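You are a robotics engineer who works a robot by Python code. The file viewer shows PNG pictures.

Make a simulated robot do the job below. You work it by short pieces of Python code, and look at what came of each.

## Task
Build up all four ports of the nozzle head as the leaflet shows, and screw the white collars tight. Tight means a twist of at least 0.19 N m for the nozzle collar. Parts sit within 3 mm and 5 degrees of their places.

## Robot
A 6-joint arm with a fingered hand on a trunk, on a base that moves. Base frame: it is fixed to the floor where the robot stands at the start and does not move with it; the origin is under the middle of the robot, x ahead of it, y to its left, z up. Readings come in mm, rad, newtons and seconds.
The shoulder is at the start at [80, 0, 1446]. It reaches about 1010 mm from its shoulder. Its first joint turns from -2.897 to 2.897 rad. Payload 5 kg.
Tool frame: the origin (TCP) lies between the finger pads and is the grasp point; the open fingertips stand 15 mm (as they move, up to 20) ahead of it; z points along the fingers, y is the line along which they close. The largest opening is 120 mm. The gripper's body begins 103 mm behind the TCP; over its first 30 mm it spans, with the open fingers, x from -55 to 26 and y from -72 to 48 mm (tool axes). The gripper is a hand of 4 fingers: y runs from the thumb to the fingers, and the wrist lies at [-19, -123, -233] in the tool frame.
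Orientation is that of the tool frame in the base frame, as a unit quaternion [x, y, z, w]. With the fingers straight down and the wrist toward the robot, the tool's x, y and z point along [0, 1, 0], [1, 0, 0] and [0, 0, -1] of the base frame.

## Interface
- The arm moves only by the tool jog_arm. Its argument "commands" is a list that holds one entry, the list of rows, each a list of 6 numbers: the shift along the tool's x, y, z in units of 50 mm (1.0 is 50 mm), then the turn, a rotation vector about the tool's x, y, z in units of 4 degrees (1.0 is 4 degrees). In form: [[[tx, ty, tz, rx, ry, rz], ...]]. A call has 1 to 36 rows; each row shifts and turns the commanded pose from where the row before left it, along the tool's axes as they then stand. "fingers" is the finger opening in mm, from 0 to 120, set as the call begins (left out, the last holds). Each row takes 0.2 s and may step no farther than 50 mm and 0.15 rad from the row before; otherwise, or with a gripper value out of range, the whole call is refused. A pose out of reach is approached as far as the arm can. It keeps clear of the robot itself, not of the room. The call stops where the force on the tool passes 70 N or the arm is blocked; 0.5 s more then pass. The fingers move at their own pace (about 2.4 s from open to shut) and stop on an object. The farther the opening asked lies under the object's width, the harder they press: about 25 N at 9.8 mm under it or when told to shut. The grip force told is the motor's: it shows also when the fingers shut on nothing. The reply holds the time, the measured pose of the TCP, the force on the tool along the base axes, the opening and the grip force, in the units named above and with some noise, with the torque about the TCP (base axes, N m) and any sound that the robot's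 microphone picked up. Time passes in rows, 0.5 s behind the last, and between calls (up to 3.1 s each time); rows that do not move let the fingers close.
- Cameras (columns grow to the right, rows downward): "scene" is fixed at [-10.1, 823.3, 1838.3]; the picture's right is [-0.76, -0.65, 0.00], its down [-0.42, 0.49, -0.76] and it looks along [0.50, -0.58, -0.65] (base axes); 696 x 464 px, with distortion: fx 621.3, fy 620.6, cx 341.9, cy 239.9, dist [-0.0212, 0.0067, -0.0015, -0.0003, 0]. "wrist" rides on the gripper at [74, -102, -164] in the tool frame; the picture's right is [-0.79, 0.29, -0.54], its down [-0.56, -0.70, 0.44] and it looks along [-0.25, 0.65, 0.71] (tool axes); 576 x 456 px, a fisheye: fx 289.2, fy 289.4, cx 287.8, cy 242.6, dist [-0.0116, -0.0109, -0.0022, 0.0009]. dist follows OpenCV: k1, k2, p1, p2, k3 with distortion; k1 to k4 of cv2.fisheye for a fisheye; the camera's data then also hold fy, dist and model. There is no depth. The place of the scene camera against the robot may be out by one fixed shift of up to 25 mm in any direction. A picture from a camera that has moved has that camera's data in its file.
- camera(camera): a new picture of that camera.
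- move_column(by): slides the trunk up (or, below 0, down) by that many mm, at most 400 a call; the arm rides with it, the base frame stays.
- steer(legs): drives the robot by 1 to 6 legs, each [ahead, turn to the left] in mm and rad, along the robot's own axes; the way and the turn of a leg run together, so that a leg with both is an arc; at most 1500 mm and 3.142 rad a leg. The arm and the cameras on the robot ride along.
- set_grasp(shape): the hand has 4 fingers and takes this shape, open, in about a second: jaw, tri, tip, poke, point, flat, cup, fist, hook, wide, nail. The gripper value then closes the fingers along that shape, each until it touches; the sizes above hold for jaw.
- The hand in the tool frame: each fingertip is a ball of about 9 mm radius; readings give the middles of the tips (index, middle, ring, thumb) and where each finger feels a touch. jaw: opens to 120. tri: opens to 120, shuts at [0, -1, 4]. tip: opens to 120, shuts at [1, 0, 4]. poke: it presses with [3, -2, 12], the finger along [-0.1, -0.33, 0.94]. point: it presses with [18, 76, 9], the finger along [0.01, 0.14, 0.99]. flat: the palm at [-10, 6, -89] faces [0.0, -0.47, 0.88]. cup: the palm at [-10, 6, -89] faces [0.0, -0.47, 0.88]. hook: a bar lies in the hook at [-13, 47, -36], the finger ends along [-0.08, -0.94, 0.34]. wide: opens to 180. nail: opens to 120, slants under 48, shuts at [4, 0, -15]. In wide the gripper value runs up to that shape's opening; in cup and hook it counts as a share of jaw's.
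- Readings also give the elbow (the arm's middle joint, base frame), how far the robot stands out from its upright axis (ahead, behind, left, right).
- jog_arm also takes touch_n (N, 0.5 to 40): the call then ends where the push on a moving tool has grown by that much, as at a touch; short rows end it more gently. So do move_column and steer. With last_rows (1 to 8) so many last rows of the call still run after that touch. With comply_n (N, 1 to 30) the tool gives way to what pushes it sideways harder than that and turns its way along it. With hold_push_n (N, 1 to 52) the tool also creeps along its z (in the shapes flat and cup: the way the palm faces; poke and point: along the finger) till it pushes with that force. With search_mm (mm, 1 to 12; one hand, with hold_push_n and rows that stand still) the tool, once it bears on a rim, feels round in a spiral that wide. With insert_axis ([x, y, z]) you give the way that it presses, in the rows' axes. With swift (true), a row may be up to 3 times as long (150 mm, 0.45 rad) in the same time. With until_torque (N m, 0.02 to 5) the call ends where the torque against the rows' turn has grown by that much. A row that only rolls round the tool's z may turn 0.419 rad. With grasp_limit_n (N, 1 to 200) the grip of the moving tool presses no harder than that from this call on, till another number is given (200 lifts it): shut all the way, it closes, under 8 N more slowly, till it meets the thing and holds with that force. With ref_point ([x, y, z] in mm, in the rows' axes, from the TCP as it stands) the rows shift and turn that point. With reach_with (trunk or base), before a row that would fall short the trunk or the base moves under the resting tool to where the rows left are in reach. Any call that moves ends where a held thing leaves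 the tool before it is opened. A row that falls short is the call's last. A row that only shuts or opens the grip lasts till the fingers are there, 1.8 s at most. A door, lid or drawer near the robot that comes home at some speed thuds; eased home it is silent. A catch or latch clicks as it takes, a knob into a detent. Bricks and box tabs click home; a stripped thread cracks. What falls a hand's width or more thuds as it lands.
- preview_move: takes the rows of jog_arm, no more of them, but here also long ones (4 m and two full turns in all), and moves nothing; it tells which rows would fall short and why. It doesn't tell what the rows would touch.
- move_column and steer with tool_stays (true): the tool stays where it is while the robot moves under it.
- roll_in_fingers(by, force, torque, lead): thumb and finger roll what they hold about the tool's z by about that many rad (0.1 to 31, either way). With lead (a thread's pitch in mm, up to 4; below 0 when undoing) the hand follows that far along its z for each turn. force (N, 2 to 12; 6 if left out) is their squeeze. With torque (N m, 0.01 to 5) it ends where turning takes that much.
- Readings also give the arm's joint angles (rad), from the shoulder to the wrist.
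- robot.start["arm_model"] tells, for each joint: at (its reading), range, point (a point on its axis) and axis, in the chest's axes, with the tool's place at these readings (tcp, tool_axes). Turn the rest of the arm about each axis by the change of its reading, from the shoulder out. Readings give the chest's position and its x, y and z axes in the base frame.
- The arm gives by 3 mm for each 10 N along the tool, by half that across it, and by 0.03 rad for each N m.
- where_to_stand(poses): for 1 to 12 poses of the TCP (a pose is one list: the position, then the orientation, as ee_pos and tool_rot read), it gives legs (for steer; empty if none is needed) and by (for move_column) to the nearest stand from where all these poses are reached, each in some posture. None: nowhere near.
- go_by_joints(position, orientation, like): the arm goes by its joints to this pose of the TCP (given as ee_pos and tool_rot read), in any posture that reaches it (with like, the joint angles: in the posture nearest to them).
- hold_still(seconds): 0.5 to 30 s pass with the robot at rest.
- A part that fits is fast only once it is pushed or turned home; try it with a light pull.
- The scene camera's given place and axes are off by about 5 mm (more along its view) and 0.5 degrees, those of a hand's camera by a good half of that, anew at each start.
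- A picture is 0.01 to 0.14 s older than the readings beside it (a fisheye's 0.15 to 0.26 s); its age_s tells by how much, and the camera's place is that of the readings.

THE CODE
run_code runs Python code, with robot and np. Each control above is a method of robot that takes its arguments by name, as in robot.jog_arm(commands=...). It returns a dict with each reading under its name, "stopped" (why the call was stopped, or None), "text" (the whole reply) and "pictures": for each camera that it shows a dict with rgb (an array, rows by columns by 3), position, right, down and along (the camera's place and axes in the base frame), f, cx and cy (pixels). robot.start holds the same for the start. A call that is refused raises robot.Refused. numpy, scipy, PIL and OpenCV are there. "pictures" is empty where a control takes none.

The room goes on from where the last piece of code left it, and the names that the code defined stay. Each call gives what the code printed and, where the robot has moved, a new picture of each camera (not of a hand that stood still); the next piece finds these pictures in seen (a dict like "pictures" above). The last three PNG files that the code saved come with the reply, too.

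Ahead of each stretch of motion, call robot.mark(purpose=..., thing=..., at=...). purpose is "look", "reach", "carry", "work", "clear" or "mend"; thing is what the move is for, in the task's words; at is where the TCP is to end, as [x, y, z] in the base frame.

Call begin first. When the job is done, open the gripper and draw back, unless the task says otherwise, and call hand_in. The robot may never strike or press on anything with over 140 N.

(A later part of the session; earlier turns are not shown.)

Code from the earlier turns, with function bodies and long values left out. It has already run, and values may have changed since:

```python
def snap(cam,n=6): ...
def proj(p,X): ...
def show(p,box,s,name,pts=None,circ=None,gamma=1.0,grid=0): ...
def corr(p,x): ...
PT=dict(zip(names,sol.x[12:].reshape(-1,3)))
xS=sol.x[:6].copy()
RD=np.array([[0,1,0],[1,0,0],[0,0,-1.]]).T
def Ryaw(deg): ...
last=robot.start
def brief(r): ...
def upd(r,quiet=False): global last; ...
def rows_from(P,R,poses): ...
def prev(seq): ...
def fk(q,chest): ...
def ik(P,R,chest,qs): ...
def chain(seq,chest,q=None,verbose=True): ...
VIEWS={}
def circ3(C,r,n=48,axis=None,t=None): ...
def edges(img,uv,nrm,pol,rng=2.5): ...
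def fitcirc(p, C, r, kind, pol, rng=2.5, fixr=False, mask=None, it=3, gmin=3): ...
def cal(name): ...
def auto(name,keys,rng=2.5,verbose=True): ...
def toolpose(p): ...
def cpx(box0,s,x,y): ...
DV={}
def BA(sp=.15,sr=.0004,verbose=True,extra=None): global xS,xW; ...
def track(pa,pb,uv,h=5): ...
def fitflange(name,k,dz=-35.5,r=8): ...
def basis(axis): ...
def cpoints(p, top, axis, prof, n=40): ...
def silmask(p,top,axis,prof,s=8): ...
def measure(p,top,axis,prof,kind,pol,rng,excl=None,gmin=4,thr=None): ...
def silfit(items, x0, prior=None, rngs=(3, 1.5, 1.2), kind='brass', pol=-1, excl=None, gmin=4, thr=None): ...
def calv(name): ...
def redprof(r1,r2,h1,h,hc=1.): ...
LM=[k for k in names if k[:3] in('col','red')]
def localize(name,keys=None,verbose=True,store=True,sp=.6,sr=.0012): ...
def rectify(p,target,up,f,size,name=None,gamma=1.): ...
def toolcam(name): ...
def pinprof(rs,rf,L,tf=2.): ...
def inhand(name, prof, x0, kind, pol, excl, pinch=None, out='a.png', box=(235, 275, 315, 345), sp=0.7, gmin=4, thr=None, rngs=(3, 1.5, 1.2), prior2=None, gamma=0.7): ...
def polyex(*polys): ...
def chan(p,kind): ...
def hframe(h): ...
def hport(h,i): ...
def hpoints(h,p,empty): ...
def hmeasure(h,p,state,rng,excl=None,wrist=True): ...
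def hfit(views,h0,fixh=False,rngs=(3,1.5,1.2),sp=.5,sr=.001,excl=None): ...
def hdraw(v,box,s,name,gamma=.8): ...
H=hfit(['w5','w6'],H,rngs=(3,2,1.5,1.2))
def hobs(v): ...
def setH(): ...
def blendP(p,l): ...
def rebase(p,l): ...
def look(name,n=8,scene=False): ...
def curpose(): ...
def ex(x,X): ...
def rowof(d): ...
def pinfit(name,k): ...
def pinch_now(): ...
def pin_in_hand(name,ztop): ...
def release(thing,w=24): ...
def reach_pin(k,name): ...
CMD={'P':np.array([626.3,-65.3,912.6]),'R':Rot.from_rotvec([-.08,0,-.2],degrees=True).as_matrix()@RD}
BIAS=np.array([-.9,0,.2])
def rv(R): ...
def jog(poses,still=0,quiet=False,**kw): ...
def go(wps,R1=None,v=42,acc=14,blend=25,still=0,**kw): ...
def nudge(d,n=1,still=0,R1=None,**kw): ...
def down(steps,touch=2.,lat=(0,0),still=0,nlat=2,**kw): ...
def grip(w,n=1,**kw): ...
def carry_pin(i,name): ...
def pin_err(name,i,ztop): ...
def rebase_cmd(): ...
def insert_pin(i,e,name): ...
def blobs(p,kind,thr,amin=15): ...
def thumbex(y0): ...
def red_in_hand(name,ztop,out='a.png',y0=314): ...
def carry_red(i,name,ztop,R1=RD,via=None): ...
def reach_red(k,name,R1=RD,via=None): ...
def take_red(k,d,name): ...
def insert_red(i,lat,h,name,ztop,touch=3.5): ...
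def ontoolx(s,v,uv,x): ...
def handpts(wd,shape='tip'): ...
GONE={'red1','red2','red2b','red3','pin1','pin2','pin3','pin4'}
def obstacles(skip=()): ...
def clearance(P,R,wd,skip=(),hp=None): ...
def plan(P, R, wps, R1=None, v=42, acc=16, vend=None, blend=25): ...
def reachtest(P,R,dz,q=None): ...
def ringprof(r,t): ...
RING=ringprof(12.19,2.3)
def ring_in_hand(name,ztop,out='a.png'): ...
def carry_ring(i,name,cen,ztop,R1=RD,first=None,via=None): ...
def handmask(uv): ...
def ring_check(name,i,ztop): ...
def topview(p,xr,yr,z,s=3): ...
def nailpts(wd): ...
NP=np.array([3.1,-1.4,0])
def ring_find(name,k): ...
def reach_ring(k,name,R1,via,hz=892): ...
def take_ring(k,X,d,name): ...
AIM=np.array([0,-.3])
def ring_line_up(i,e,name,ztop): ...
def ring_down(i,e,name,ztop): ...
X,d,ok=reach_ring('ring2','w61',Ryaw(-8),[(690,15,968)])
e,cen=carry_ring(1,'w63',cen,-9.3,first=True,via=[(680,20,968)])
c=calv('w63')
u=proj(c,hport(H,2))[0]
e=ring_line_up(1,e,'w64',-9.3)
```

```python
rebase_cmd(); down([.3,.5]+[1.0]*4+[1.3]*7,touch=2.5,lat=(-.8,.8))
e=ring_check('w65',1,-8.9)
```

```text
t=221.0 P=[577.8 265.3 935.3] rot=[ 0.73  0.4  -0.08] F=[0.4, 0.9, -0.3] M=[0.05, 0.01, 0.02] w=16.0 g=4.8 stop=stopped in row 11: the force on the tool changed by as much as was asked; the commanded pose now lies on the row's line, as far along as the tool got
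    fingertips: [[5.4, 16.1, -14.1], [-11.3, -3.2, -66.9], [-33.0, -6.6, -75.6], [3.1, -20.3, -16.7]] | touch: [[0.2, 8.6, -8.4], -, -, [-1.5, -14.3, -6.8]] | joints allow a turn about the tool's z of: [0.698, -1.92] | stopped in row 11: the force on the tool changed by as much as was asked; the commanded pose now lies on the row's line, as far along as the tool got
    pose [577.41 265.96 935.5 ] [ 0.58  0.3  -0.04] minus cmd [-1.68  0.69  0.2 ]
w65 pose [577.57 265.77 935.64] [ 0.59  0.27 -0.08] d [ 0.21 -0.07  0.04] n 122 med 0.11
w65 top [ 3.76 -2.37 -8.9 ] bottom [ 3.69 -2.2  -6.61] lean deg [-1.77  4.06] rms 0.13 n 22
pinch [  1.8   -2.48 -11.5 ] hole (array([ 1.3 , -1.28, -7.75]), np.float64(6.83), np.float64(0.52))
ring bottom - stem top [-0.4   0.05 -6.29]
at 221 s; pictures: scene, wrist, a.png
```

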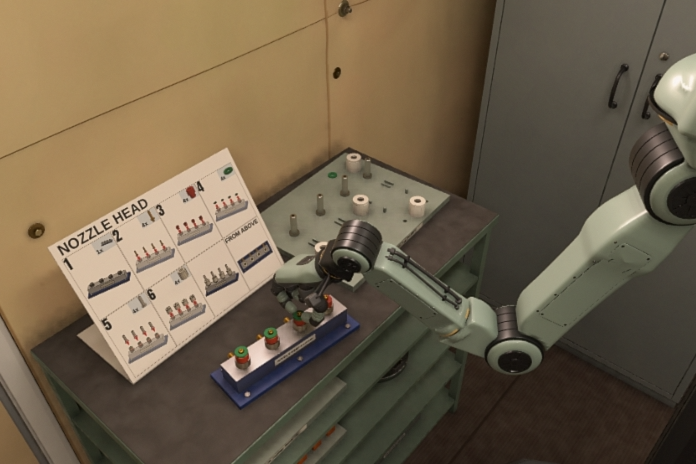

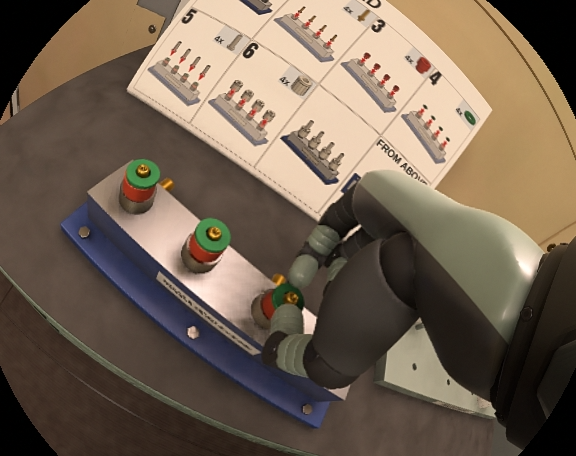

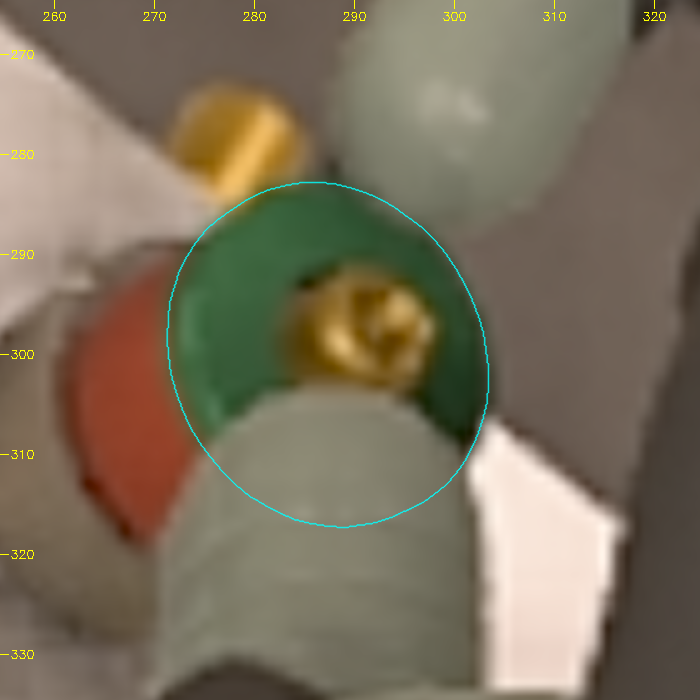

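```python
R1=Ryaw(2); tg=np.r_[PT['ring3'][:2],873]-R1@NP
print(reachtest(np.r_[tg[:2],970],R1,-100),reachtest(tg-[0,0,3],R1,-185),clearance(tg,R1,35,hp=nailpts))
release('green ring',w=34)
robot.mark(purpose='reach',thing='green ring',at=[float(v) for v in tg])
rebase_cmd(); P=CMD['P']+BIAS
go([np.r_[P[:2],970],(680,20,972),np.r_[tg[:2],975]],R1,still=2,blend=30,acc=13)
look('w66',scene=True); P,R=localize('w66',sp=.35,sr=.001); X,ok=ring_find('w66','ring3'); print(X-R@NP-P,ok)
print(clearance(np.r_[P[:2],890],R,35,hp=nailpts))
show(corr(VIEWS['w66_s'],xS),(215,280,365,390),7,'b.png',grid=10,gamma=.8)
```

```text
(array([ 0.31,  1.17,  0.  ,  0.46,  0.24, -1.03, -0.41]), np.float64(3.179538593698157e-13)) (array([ 0.31,  1.18,  0.  ,  0.39,  0.25, -0.97, -0.43]), np.float64(3.7754807225850806e-13)) ('colD', np.float64(8.8))
t=222.3 P=[577.7 265.6 935.7] rot=[ 0.65  0.32 -0.08] F=[0.2, 0.3, 0.4] M=[0.02, 0.01, 0.01] w=34.1 g=0.2 stop=None
    mean force: [0.04, -0.07, 0.21] | fingertips: [[2.8, 26.2, -15.1], [-11.0, -3.7, -56.4], [-33.9, -7.6, -66.1], [3.8, -26.2, -15.6]] | joints allow a turn about the tool's z of: [0.698, -1.92]
    pose [577.55 265.95 936.09] [ 0.56  0.28 -0.04] minus cmd [-1.54  0.69  0.78]
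t=226.4 P=[ 897.  -202.9  977.9] rot=[-0.16  0.    1.94] F=[0.0, -0.1, 0.1] M=[0.01, 0.01, 0.01] w=34.1 g=0.2 stop=None
    mean force: [0.1, -0.08, 0.08] | fingertips: [[2.8, 26.2, -15.1], [-10.8, -4.9, -56.0], [-32.8, -8.0, -64.8], [3.8, -26.2, -15.6]] | joints allow a turn about the tool's z of: [0.873, 0.0]
    pose [ 897.45 -202.39  978.64] [-0.16 -0.04  1.93] minus cmd [-2.02  0.36  3.84]
w66 loc [ 896.79 -201.94  978.78] [-0.13 -0.    1.93] n 1 rms 0.03
ring3 fit [ 897.25 -200.11] map [ 897.06 -199.7 ] rms 0.10 n 47
[  1.95  -1.22 -96.38] True
('colD', np.float64(14.9))
at 226 s; pictures: scene, wrist, b.png
```

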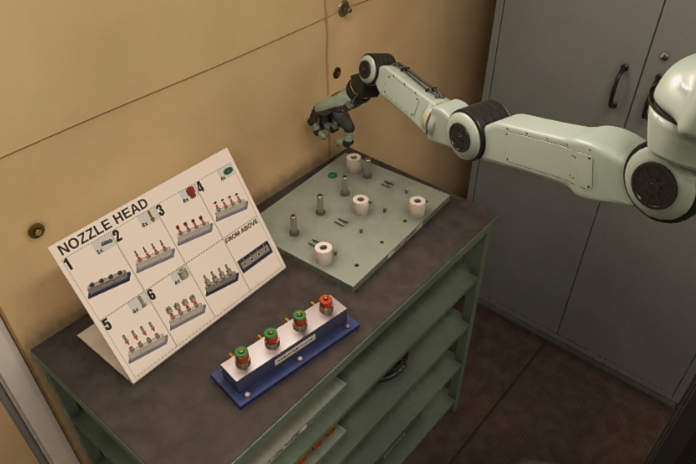

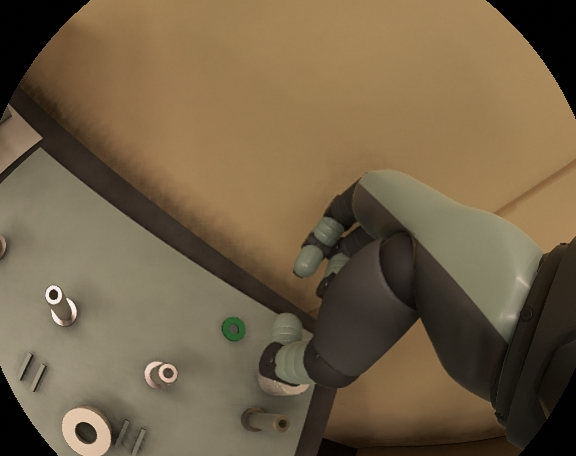

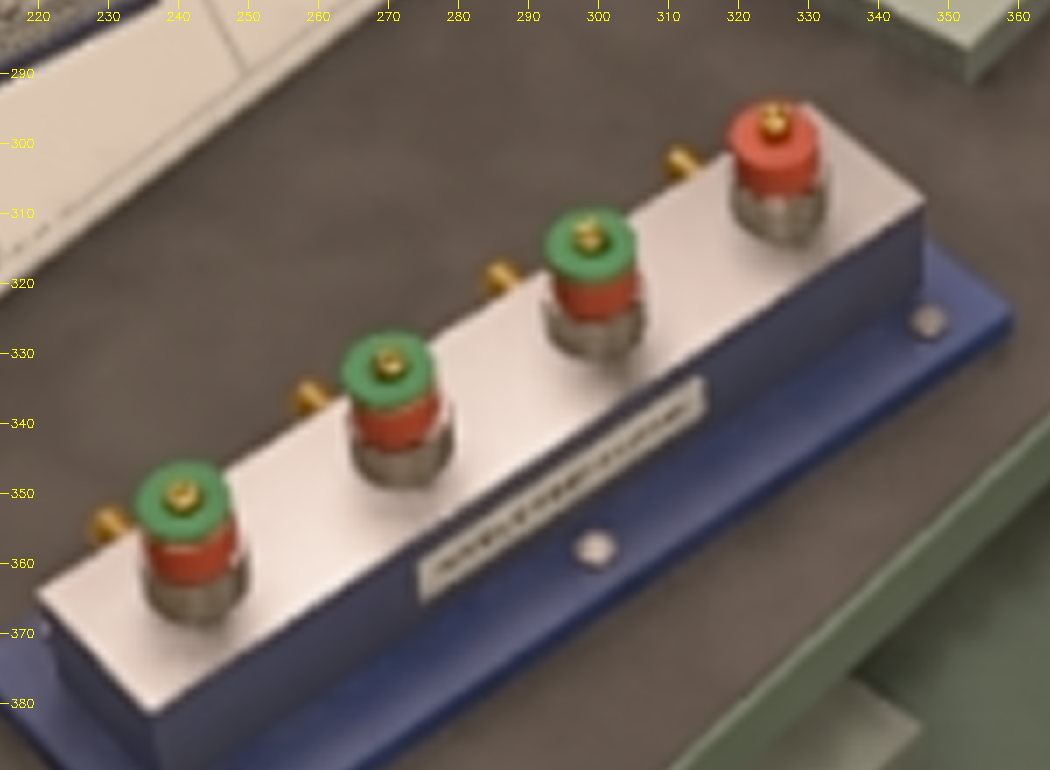

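```python
import inspect
print(curpose(), X)
```

```text
(array([ 897.45, -202.39,  978.64]), array([[-0.03,  1.  ,  0.  ],
       [ 1.  ,  0.03, -0.  ],
       [-0.  ,  0.  , -1.  ]])) [ 897.25 -200.11  882.4 ]
at 226 s; pictures: none, as the robot has not moved
```

```python
robot.mark(purpose='reach',thing='green ring',at=[898.7,-203.2,873.])
upd(robot.move_column(by=-87)); rebase_cmd()
name='w67'; look(name,scene=True); P,R=localize(name,sp=.35,sr=.001); X,ok=ring_find(name,'ring3'); print('ring in tool',R.T@(X-P),ok); d=X-R@NP-P; print(d, curpose()[0], last['joints'] if 'joints' in last else last.keys())
show(corr(VIEWS[name+'_s'],xS),(380,180,560,300),6,'b.png',grid=10,gamma=.8)
show(calv(name),(240,250,340,360),8,'a.png',pts=proj(calv(name),X),grid=10,gamma=.8)
```

```text
t=228.1 P=[ 898.  -203.4  892.2] rot=[-0.16 -0.16  1.94] F=[0.0, -0.6, 0.0] M=[0.01, -0.01, -0.02] w=34.1 g=0.1 stop=None
    fingertips: [[2.8, 26.2, -15.1], [-10.8, -4.9, -56.0], [-32.8, -8.0, -64.8], [3.8, -26.2, -15.6]]
w67 loc [ 897.41 -202.45  892.28] [-0.28 -0.21  1.87] n 0 rms 0.00
ring3 fit [ 897.6  -200.98] map [ 897.06 -199.7 ] rms 0.33 n 29
ring in tool [1.51 0.2  9.87] True
[ 1.69 -1.58 -9.86] [ 897.41 -202.45  892.28] dict_keys(['stopped', 'text', 'clock', 'ee_pos', 'tool_rot', 'contact_force', 'moment', 'width', 'gripper_force', 'shape', 'fingertips', 'joint angles', 'elbow', 'trunk travel left (down, up)', 'robot x, y, heading', 'stands out', 'chest position', 'chest axes', 'pictures'])
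at 228 s; pictures: scene, wrist, b.png, a.png
```

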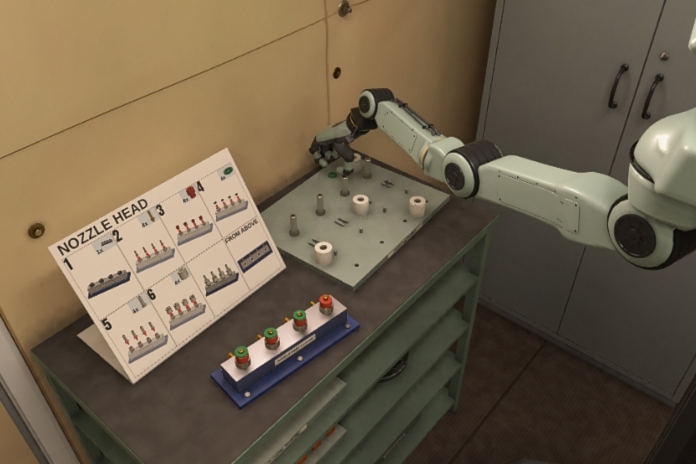

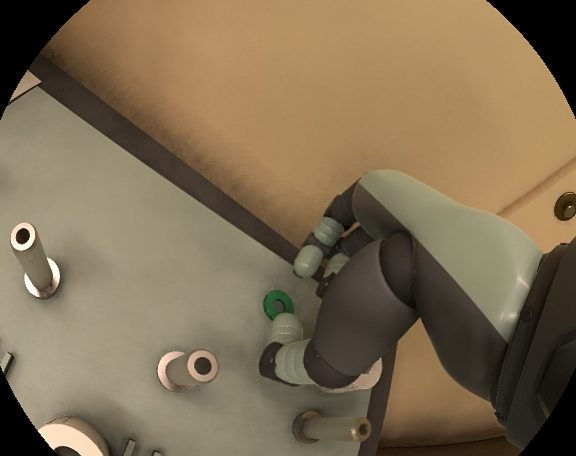

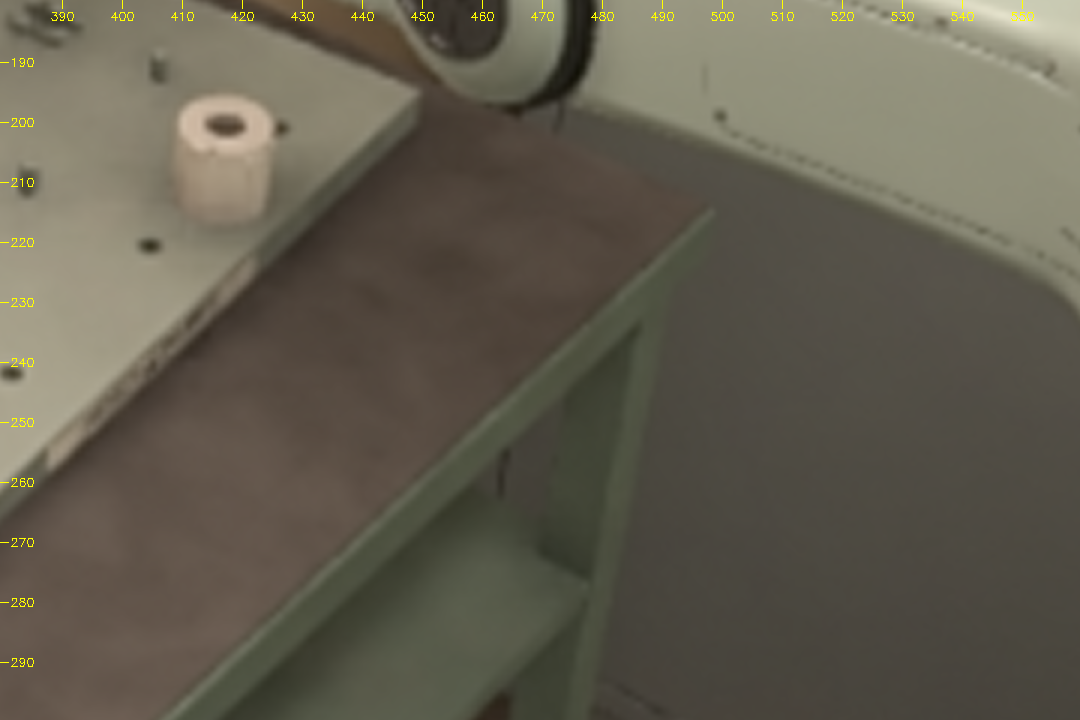

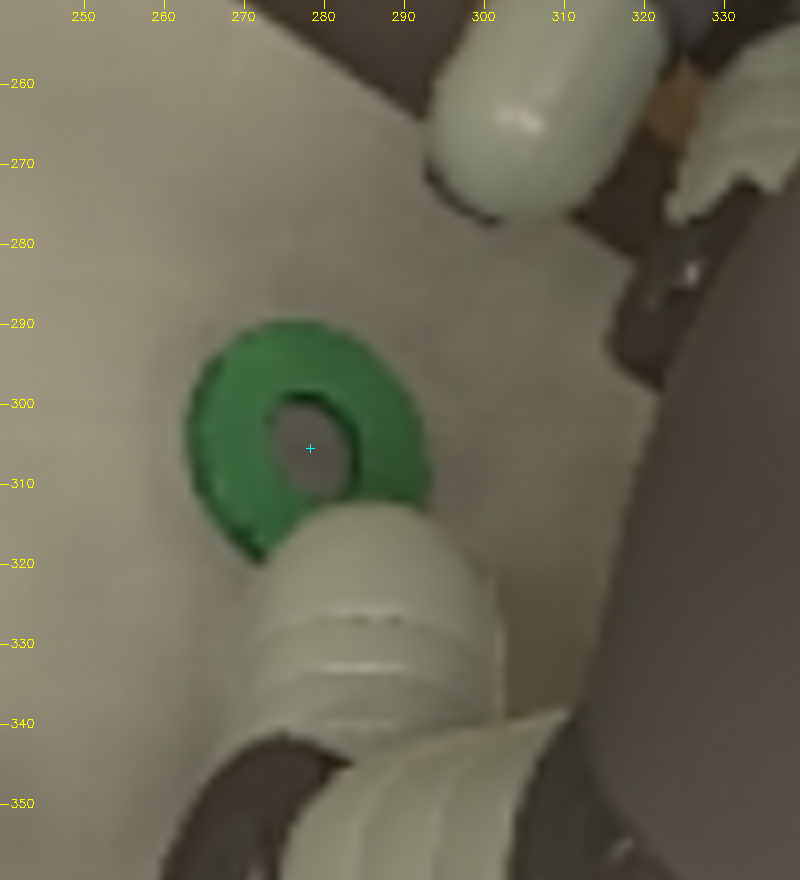

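```python
name='w68'; cen=take_ring('ring3',X,d,name); print(cen)
```

```text
t=231.1 P=[ 899.7 -203.4  871.6] rot=[-0.16 -0.16  1.94] F=[0.3, 0.3, 2.6] M=[0.05, -0.07, 0.01] w=33.7 g=0.1 stop=stopped in row 12: the force on the tool changed by as much as was asked; the commanded pose now lies on the row's line, as far along as the tool got
    fingertips: [[2.8, 26.2, -15.1], [-10.8, -4.9, -56.0], [-32.8, -8.0, -64.8], [3.8, -26.2, -15.6]] | touch: [[7.2, 21.5, -5.0], -, -, -] | joints allow a turn about the tool's z of: [0.873, 0.0] | stopped in row 12: the force on the tool changed by as much as was asked; the commanded pose now lies on the row's line, as far along as the tool got
    pose [ 899.85 -202.86  873.09] [-0.17 -0.3   1.97] minus cmd [0.3  1.17 0.2 ]
w68 loc [ 899.85 -202.86  873.09] [-0.17 -0.3   1.97] n 0 rms 0.00
ring in tool [ 2.29 -2.25] rms 0.28 n 34 by map [ 1.93 -2.14 -9.33]
t=233.7 P=[ 898.  -204.5  872.3] rot=[-0.16 -0.16  1.94] F=[0.4, 0.3, 2.4] M=[0.0, -0.03, -0.03] w=18.5 g=5.2 stop=None
    mean force: [-0.33, -0.21, 2.93] | fingertips: [[3.8, 17.3, -14.9], [-11.5, -2.2, -66.7], [-33.6, -5.7, -76.3], [3.1, -21.3, -16.4]] | touch: [[2.6, 11.9, -9.2], -, -, [4.0, -14.7, -8.6]] | joints allow a turn about the tool's z of: [0.873, 0.0]
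    pose [ 898.61 -203.77  873.01] [-0.16 -0.28  2.02] minus cmd [-0.94  0.26  0.2 ]
w68g top [ 3.19 -1.36 -9.3 ] bottom [ 3.1  -1.26 -7.01] lean deg [-2.21  2.39] rms 0.13 n 22
pinch [  3.38  -1.7  -12.27] hole (array([ 3.63, -0.73, -8.16]), np.float64(4.16), np.float64(0.29))
[ 3.15 -1.31 -8.16]
at 234 s; pictures: scene, wrist, b.png
```

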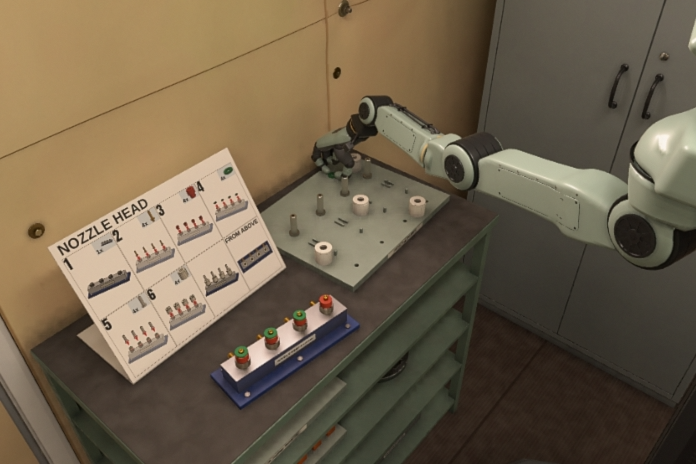

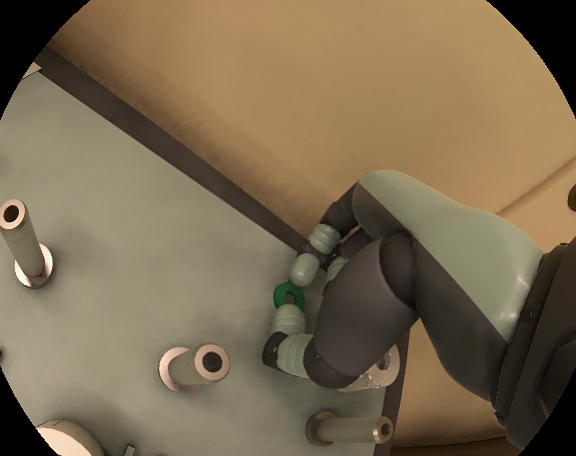

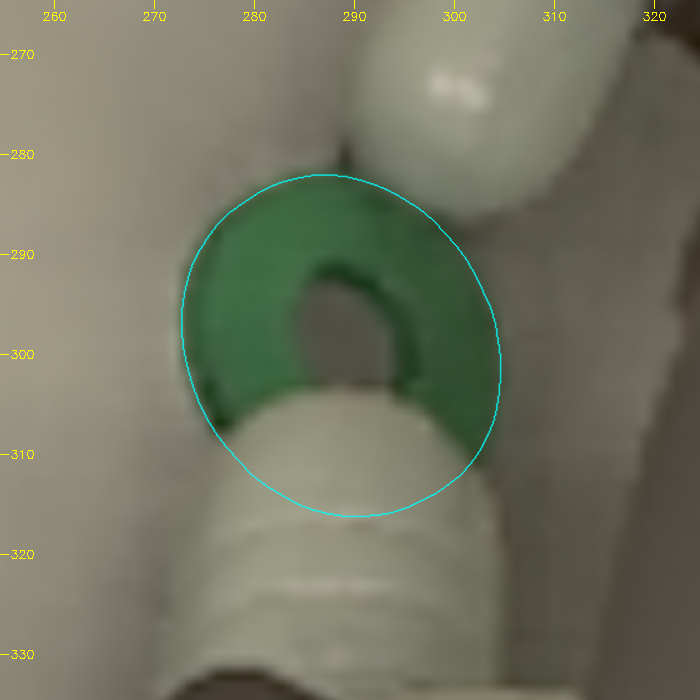

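```python
tg=hport(H,0)+[0,-.6,15.7]-RD@cen; robot.mark(purpose='carry',thing='green ring',at=[float(v) for v in tg])
rebase_cmd(); jog([(CMD['P']+[0,0,8*(j+1)],CMD['R']) for j in range(2)])
upd(robot.move_column(by=87)); rebase_cmd(); print(curpose()[0])
assert 12<last['width']<24
def carry_ring2(i,name,cen,ztop,R1=RD,via=None):
    tg=hport(H,i)+[0,-.6,21.5+6+1.2]-R1@cen
    rebase_cmd()
    wps=np.array((via or [])+[tg+[0,0,21],tg])-BIAS
    jog(plan(CMD['P'],CMD['R'],wps,R1,42,13,blend=26),still=3)
    look(name,scene=True); hfit([name],H,fixh=True,sp=.35)
    cen,d=ring_in_hand(name,ztop); P,R=toolpose(corr(VIEWS[name],DV[name])); e=P+R@cen-hport(H,i)-[0,0,21.5+1.2]
    print('ring bottom - stem top',e,'lean in base',np.degrees((R@d)[:2]))
    s=corr(VIEWS[name+'_s'],xS); u=proj(s,hport(H,i))[0]
    show(s,(u[0]-30,u[1]-45,u[0]+30,u[1]+15),14,'c.png',grid=10,gamma=.7,circ=[proj(s,circ3(P+R@cen,12.2))])
    return e,cen
GONE.add('ring3')
e,cen=carry_ring2(0,'w69',cen,-9.3,via=[(680,20,972)])
```

```text
t=234.7 P=[ 898.4 -202.7  887.4] rot=[-0.16  0.    1.94] F=[-0.3, 0.5, -0.5] M=[0.02, -0.01, -0.07] w=18.0 g=5.3 stop=None
    fingertips: [[3.8, 17.3, -14.9], [-11.5, -2.2, -66.7], [-33.6, -5.7, -76.3], [3.1, -21.3, -16.4]] | touch: [[2.5, 10.9, -8.6], -, -, [3.7, -14.1, -8.3]] | joints allow a turn about the tool's z of: [0.873, 0.0]
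    pose [ 897.72 -202.51  887.19] [-0.21 -0.1   1.89] minus cmd [-1.34  1.26 -1.73]
t=236.3 P=[ 898.6 -202.8  972.7] rot=[-0.16  0.    1.94] F=[0.5, -0.5, 0.1] M=[0.0, -0.02, -0.03] w=18.0 g=4.9 stop=None
    fingertips: [[4.4, 16.6, -15.3], [-11.5, -2.2, -66.7], [-33.6, -5.7, -76.3], [1.8, -21.6, -16.4]] | touch: [[3.5, 11.8, -7.9], -, -, [2.9, -15.0, -7.8]]
[ 898.54 -202.27  974.37]
t=240.2 P=[568.2 195.9 949. ] rot=[0.24 0.08 0.16] F=[0.2, 0.1, 0.3] M=[0.0, -0.02, 0.0] w=18.0 g=5.0 stop=None
    mean force: [0.05, -0.17, -0.03] | fingertips: [[4.4, 16.6, -15.3], [-11.5, -2.2, -66.7], [-33.6, -5.7, -76.3], [1.5, -21.4, -17.6]] | touch: [[2.4, 10.8, -7.4], -, -, [3.9, -13.6, -8.5]] | joints allow a turn about the tool's z of: [0.698, -1.571]
    pose [568.01 196.91 950.75] [-0.    0.13 -0.03] minus cmd [-0.32 -1.32  3.37]
w69 pose [568.04 196.91 950.08] [ 0.02  0.14 -0.08] d [-0.3   0.17  0.53] n 165 med 0.11
w69 top [ 3.54 -1.78 -9.3 ] bottom [ 3.52 -1.8  -7.  ] lean deg [-0.44 -0.45] rms 0.11 n 22
pinch [  3.05  -1.9  -12.2 ] hole (array([ 4.08, -1.38, -8.15]), np.float64(3.9), np.float64(0.31))
ring bottom - stem top [ 0.16 -1.54  8.5 ] lean in base [-0.6  -0.42]
at 240 s; pictures: scene, wrist, a.png, c.png
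```

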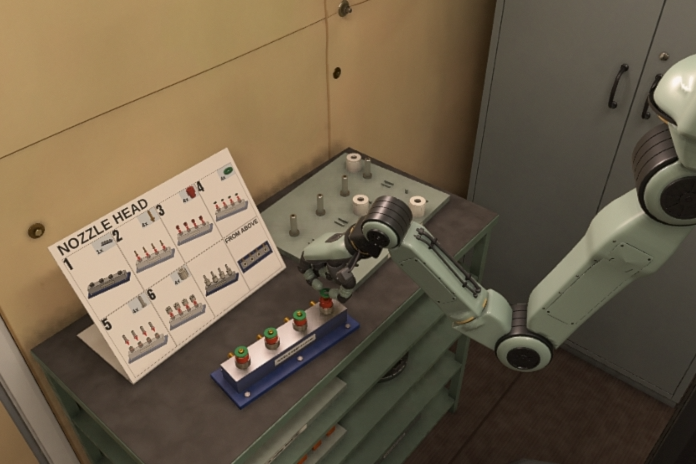

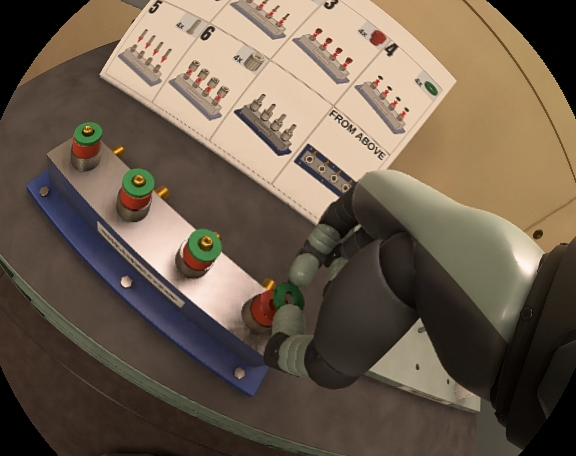

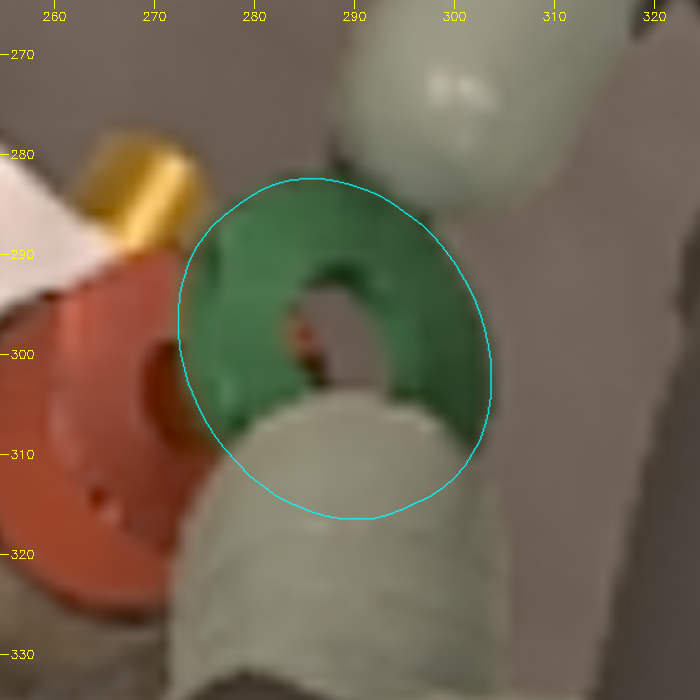

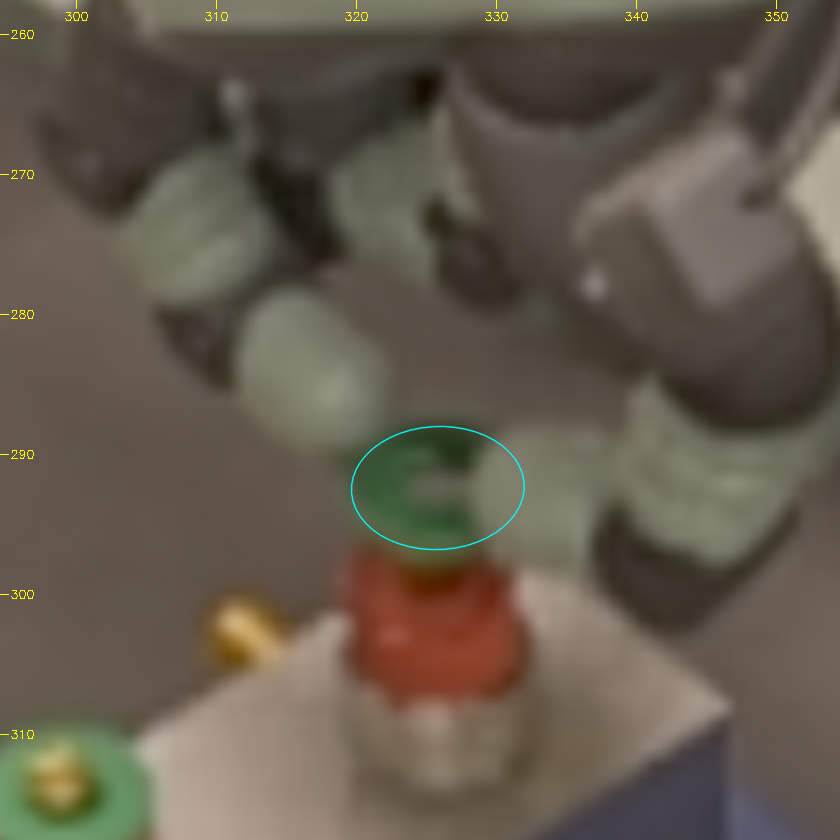

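```python
e=ring_line_up(0,e,'w70',-9.3); print(AIM, e)
if np.linalg.norm(e[:2]-AIM)<1.6:
    e=ring_down(0,e,'w71',-9.3)
s=corr(snap('scene',8),xS); u=proj(s,hport(H,0))[0]
show(s,(u[0]-45,u[1]-40,u[0]+25,u[1]+25),12,'c.png',grid=10,gamma=.7)
```

```text
t=241.5 P=[568.  199.3 944.2] rot=[0.24 0.08 0.16] F=[-0.9, -0.4, -0.1] M=[0.01, -0.02, 0.04] w=18.0 g=4.9 stop=None
    mean force: [0.6, -0.2, -0.14] | fingertips: [[4.4, 16.6, -15.3], [-11.5, -2.2, -66.7], [-33.6, -5.7, -76.3], [1.5, -21.4, -17.6]] | touch: [[3.2, 11.0, -7.1], -, -, [3.3, -13.8, -8.3]] | joints allow a turn about the tool's z of: [0.698, -1.571]
    pose [568.01 199.48 944.82] [0.02 0.09 0.1 ] minus cmd [-0.29  1.63  0.47]
w70 pose [568.12 199.   944.04] [ 0.07  0.11 -0.04] d [0.01 0.28 0.81] n 161 med 0.11
w70 top [ 3.45 -1.76 -9.3 ] bottom [ 3.45 -1.75 -7.  ] lean deg [0.14 0.23] rms 0.13 n 22
pinch [  3.1   -1.9  -12.08] hole (array([ 4.02, -1.43, -8.15]), np.float64(3.66), np.float64(0.29))
ring bottom - stem top [0.26 0.47 2.47]
[ 0.  -0.3] [0.26 0.47 2.47]
t=243.8 P=[568.6 198.4 934.7] rot=[0.24 0.08 0.16] F=[0.4, 0.5, 1.8] M=[0.03, -0.03, 0.01] w=18.4 g=4.6 stop=stopped in row 9: the force on the tool changed by as much as was asked; the commanded pose now lies on the row's line, as far along as the tool got
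    fingertips: [[4.4, 16.6, -15.3], [-11.5, -2.2, -66.7], [-33.6, -5.7, -76.3], [2.5, -21.2, -16.2]] | touch: [[3.7, 11.4, -8.2], -, -, [3.2, -14.1, -7.9]] | joints allow a turn about the tool's z of: [0.698, -1.571] | stopped in row 9: the force on the tool changed by as much as was asked; the commanded pose now lies on the row's line, as far along as the tool got
    pose [567.82 199.24 936.09] [ 0.04  0.2  -0.09] minus cmd [-0.4   0.54  0.2 ]
w71 pose [567.61 198.75 935.93] [ 0.01  0.2  -0.09] d [0.16 0.46 0.11] n 155 med 0.14
w71 top [ 3.32 -1.69 -9.3 ] bottom [ 3.27 -1.63 -7.  ] lean deg [-1.19  1.61] rms 0.19 n 22
pinch [  3.45  -1.82 -11.9 ] hole (array([ 1.19, -0.79, -8.15]), np.float64(6.35), np.float64(0.55))
ring bottom - stem top [-0.13  0.07 -5.64]
at 244 s; pictures: scene, wrist, a.png, c.png
```

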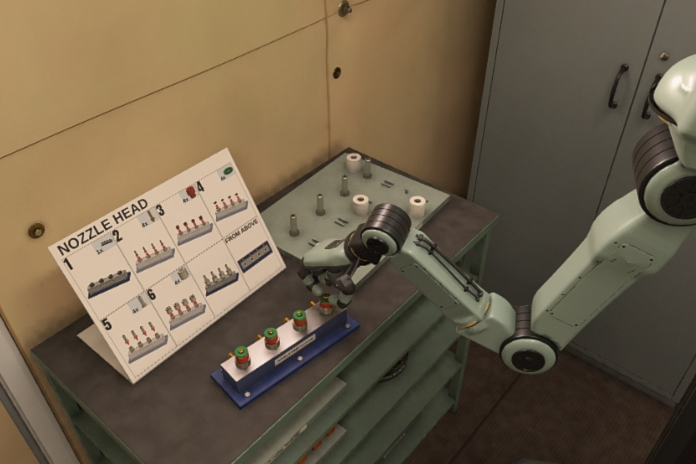

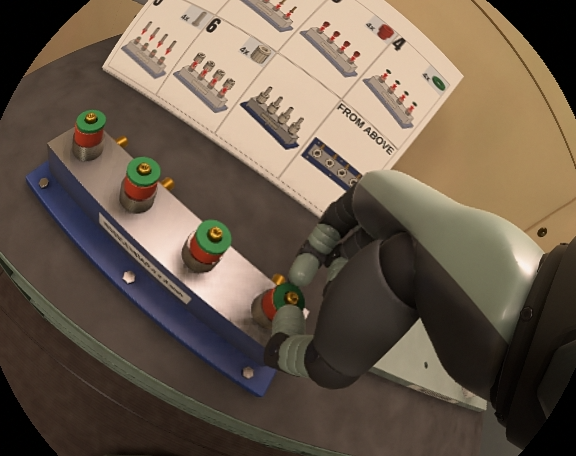

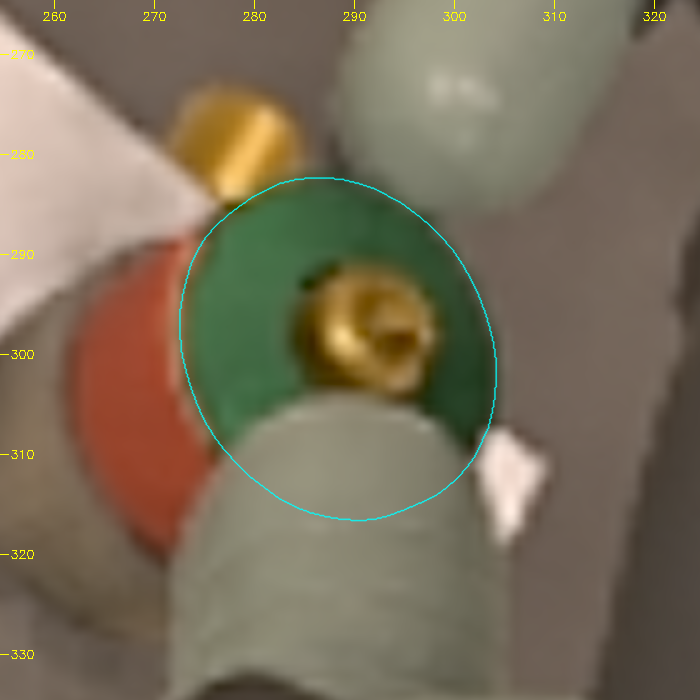

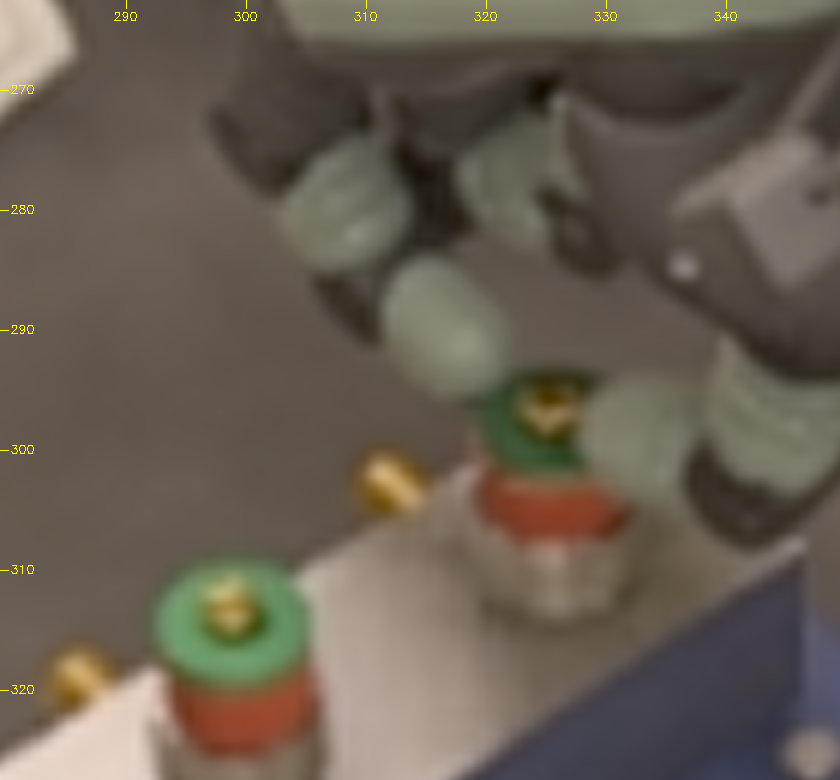

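```python
release('green ring',w=34)
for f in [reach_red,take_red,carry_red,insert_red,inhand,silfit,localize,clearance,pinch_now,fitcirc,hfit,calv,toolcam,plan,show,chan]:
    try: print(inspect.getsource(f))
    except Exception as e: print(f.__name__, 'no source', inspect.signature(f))
print(RING, PT, LM, GONE, BIAS)
```

```text
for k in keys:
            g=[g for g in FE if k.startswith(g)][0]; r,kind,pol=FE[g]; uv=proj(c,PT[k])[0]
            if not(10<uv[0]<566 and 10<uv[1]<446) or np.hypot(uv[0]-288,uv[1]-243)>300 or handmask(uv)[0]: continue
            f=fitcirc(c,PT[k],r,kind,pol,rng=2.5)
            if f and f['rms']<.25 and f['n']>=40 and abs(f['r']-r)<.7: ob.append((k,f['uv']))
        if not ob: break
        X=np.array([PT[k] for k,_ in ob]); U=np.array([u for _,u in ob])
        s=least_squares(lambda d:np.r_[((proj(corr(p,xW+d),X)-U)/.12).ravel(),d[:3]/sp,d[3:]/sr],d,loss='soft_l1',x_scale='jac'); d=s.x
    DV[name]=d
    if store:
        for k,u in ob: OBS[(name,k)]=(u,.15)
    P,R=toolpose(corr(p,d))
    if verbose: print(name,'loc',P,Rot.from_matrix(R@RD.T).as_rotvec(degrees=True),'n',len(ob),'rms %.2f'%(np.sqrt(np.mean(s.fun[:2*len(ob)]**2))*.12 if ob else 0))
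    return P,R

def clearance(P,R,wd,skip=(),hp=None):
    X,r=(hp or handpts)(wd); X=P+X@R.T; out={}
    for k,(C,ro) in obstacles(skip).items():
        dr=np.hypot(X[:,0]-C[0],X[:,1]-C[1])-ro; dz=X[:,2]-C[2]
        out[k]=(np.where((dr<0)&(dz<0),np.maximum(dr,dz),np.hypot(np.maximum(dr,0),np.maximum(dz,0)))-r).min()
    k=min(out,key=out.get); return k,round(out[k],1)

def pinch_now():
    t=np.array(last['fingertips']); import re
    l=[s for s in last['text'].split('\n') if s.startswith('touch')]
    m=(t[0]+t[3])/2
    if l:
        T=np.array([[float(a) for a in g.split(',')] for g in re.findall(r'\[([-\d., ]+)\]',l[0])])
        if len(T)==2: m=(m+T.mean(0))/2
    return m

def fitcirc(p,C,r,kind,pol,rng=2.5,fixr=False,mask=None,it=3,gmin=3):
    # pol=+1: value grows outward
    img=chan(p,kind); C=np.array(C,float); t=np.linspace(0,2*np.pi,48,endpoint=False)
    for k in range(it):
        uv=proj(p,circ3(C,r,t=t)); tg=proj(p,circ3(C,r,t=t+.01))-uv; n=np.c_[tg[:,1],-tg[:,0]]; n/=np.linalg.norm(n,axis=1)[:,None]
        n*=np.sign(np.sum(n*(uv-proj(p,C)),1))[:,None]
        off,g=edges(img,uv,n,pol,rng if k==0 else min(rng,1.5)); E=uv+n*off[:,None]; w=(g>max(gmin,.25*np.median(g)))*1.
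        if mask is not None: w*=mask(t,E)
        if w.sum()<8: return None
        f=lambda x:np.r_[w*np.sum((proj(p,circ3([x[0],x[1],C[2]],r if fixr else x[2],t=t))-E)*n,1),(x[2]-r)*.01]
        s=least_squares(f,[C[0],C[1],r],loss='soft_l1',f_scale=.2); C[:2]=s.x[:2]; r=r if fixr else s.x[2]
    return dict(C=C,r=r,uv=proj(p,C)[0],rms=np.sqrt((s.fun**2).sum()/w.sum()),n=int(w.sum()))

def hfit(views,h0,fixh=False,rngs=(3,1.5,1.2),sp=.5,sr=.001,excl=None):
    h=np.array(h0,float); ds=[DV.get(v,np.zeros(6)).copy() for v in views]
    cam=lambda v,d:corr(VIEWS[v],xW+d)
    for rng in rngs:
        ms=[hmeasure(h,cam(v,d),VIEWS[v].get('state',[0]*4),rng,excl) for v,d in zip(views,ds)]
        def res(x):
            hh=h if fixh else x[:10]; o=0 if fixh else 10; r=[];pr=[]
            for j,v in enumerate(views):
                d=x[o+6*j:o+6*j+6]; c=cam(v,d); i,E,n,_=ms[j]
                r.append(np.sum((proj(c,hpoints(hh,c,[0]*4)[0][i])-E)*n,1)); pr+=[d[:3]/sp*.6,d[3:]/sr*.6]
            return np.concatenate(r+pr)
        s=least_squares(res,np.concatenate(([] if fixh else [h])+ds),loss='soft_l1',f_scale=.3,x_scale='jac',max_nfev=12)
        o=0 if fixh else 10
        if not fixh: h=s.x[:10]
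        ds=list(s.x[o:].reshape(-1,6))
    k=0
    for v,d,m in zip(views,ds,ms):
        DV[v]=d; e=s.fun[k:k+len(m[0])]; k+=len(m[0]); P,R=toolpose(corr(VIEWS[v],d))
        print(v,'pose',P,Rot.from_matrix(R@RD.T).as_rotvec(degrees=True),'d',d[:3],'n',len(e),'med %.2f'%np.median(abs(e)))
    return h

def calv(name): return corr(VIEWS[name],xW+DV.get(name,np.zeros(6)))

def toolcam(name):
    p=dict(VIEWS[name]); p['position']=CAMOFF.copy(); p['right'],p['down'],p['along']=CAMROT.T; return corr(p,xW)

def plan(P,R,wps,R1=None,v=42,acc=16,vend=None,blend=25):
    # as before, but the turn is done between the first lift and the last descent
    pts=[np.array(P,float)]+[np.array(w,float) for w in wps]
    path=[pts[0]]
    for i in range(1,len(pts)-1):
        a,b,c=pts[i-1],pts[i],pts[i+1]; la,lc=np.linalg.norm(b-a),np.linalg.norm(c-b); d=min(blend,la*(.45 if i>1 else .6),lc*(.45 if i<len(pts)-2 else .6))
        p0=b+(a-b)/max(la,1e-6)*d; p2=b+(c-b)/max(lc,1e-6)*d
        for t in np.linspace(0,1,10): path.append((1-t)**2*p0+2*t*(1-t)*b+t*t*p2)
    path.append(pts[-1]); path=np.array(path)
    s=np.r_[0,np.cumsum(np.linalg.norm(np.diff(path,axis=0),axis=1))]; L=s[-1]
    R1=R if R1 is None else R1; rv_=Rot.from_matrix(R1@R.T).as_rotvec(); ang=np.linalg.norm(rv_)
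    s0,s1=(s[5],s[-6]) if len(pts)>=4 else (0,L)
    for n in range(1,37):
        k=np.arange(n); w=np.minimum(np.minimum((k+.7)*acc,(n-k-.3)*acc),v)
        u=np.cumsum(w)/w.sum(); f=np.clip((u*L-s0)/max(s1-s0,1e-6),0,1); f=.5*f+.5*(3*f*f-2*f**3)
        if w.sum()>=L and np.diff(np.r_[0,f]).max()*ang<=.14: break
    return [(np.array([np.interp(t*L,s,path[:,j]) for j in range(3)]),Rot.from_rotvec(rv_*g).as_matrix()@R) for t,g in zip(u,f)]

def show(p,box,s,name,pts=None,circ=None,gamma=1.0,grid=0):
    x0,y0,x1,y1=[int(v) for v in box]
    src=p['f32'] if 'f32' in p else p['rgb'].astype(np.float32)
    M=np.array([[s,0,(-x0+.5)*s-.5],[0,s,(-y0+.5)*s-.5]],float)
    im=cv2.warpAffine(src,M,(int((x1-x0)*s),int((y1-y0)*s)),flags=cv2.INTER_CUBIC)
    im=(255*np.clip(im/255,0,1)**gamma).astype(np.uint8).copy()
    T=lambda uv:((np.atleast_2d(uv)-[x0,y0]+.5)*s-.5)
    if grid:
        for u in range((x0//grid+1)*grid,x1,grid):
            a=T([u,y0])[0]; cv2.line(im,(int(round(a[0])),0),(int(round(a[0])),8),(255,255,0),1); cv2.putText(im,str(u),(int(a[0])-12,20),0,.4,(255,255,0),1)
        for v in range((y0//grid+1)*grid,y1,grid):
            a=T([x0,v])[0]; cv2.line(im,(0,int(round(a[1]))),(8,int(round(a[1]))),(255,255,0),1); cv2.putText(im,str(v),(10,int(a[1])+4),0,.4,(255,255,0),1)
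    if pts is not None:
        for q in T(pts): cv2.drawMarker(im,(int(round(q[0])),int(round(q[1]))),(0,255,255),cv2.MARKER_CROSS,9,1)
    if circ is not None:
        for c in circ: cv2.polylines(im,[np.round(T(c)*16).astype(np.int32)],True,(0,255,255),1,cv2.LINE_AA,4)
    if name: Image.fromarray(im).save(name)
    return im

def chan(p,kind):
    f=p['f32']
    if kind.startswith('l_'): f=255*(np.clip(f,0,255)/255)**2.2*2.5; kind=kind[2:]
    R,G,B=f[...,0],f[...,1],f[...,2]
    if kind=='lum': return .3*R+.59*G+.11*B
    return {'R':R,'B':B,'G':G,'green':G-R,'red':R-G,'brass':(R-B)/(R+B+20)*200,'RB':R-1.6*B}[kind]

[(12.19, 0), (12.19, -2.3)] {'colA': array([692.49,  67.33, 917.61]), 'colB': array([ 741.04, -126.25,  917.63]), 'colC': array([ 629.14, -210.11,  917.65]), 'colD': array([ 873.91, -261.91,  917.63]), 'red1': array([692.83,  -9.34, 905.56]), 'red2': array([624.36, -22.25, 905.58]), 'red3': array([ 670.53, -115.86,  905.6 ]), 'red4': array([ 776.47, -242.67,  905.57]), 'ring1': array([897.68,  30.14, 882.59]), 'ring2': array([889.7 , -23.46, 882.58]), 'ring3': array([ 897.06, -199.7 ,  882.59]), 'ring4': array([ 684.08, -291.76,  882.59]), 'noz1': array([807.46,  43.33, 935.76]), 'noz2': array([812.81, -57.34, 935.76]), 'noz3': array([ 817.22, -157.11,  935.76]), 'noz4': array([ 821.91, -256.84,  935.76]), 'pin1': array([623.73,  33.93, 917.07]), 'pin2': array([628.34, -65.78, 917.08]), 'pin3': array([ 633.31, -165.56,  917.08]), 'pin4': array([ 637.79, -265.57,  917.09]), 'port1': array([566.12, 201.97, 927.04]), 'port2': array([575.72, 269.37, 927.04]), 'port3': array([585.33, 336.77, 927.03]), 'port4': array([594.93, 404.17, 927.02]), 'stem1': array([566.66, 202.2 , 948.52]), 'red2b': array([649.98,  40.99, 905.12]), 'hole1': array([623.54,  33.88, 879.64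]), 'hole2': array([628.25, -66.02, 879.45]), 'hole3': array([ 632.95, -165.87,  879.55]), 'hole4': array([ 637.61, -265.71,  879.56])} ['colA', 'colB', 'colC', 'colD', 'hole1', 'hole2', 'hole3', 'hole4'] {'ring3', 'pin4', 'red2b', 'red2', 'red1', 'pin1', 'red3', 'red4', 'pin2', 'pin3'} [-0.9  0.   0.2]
at 245 s; pictures: scene, wrist
```

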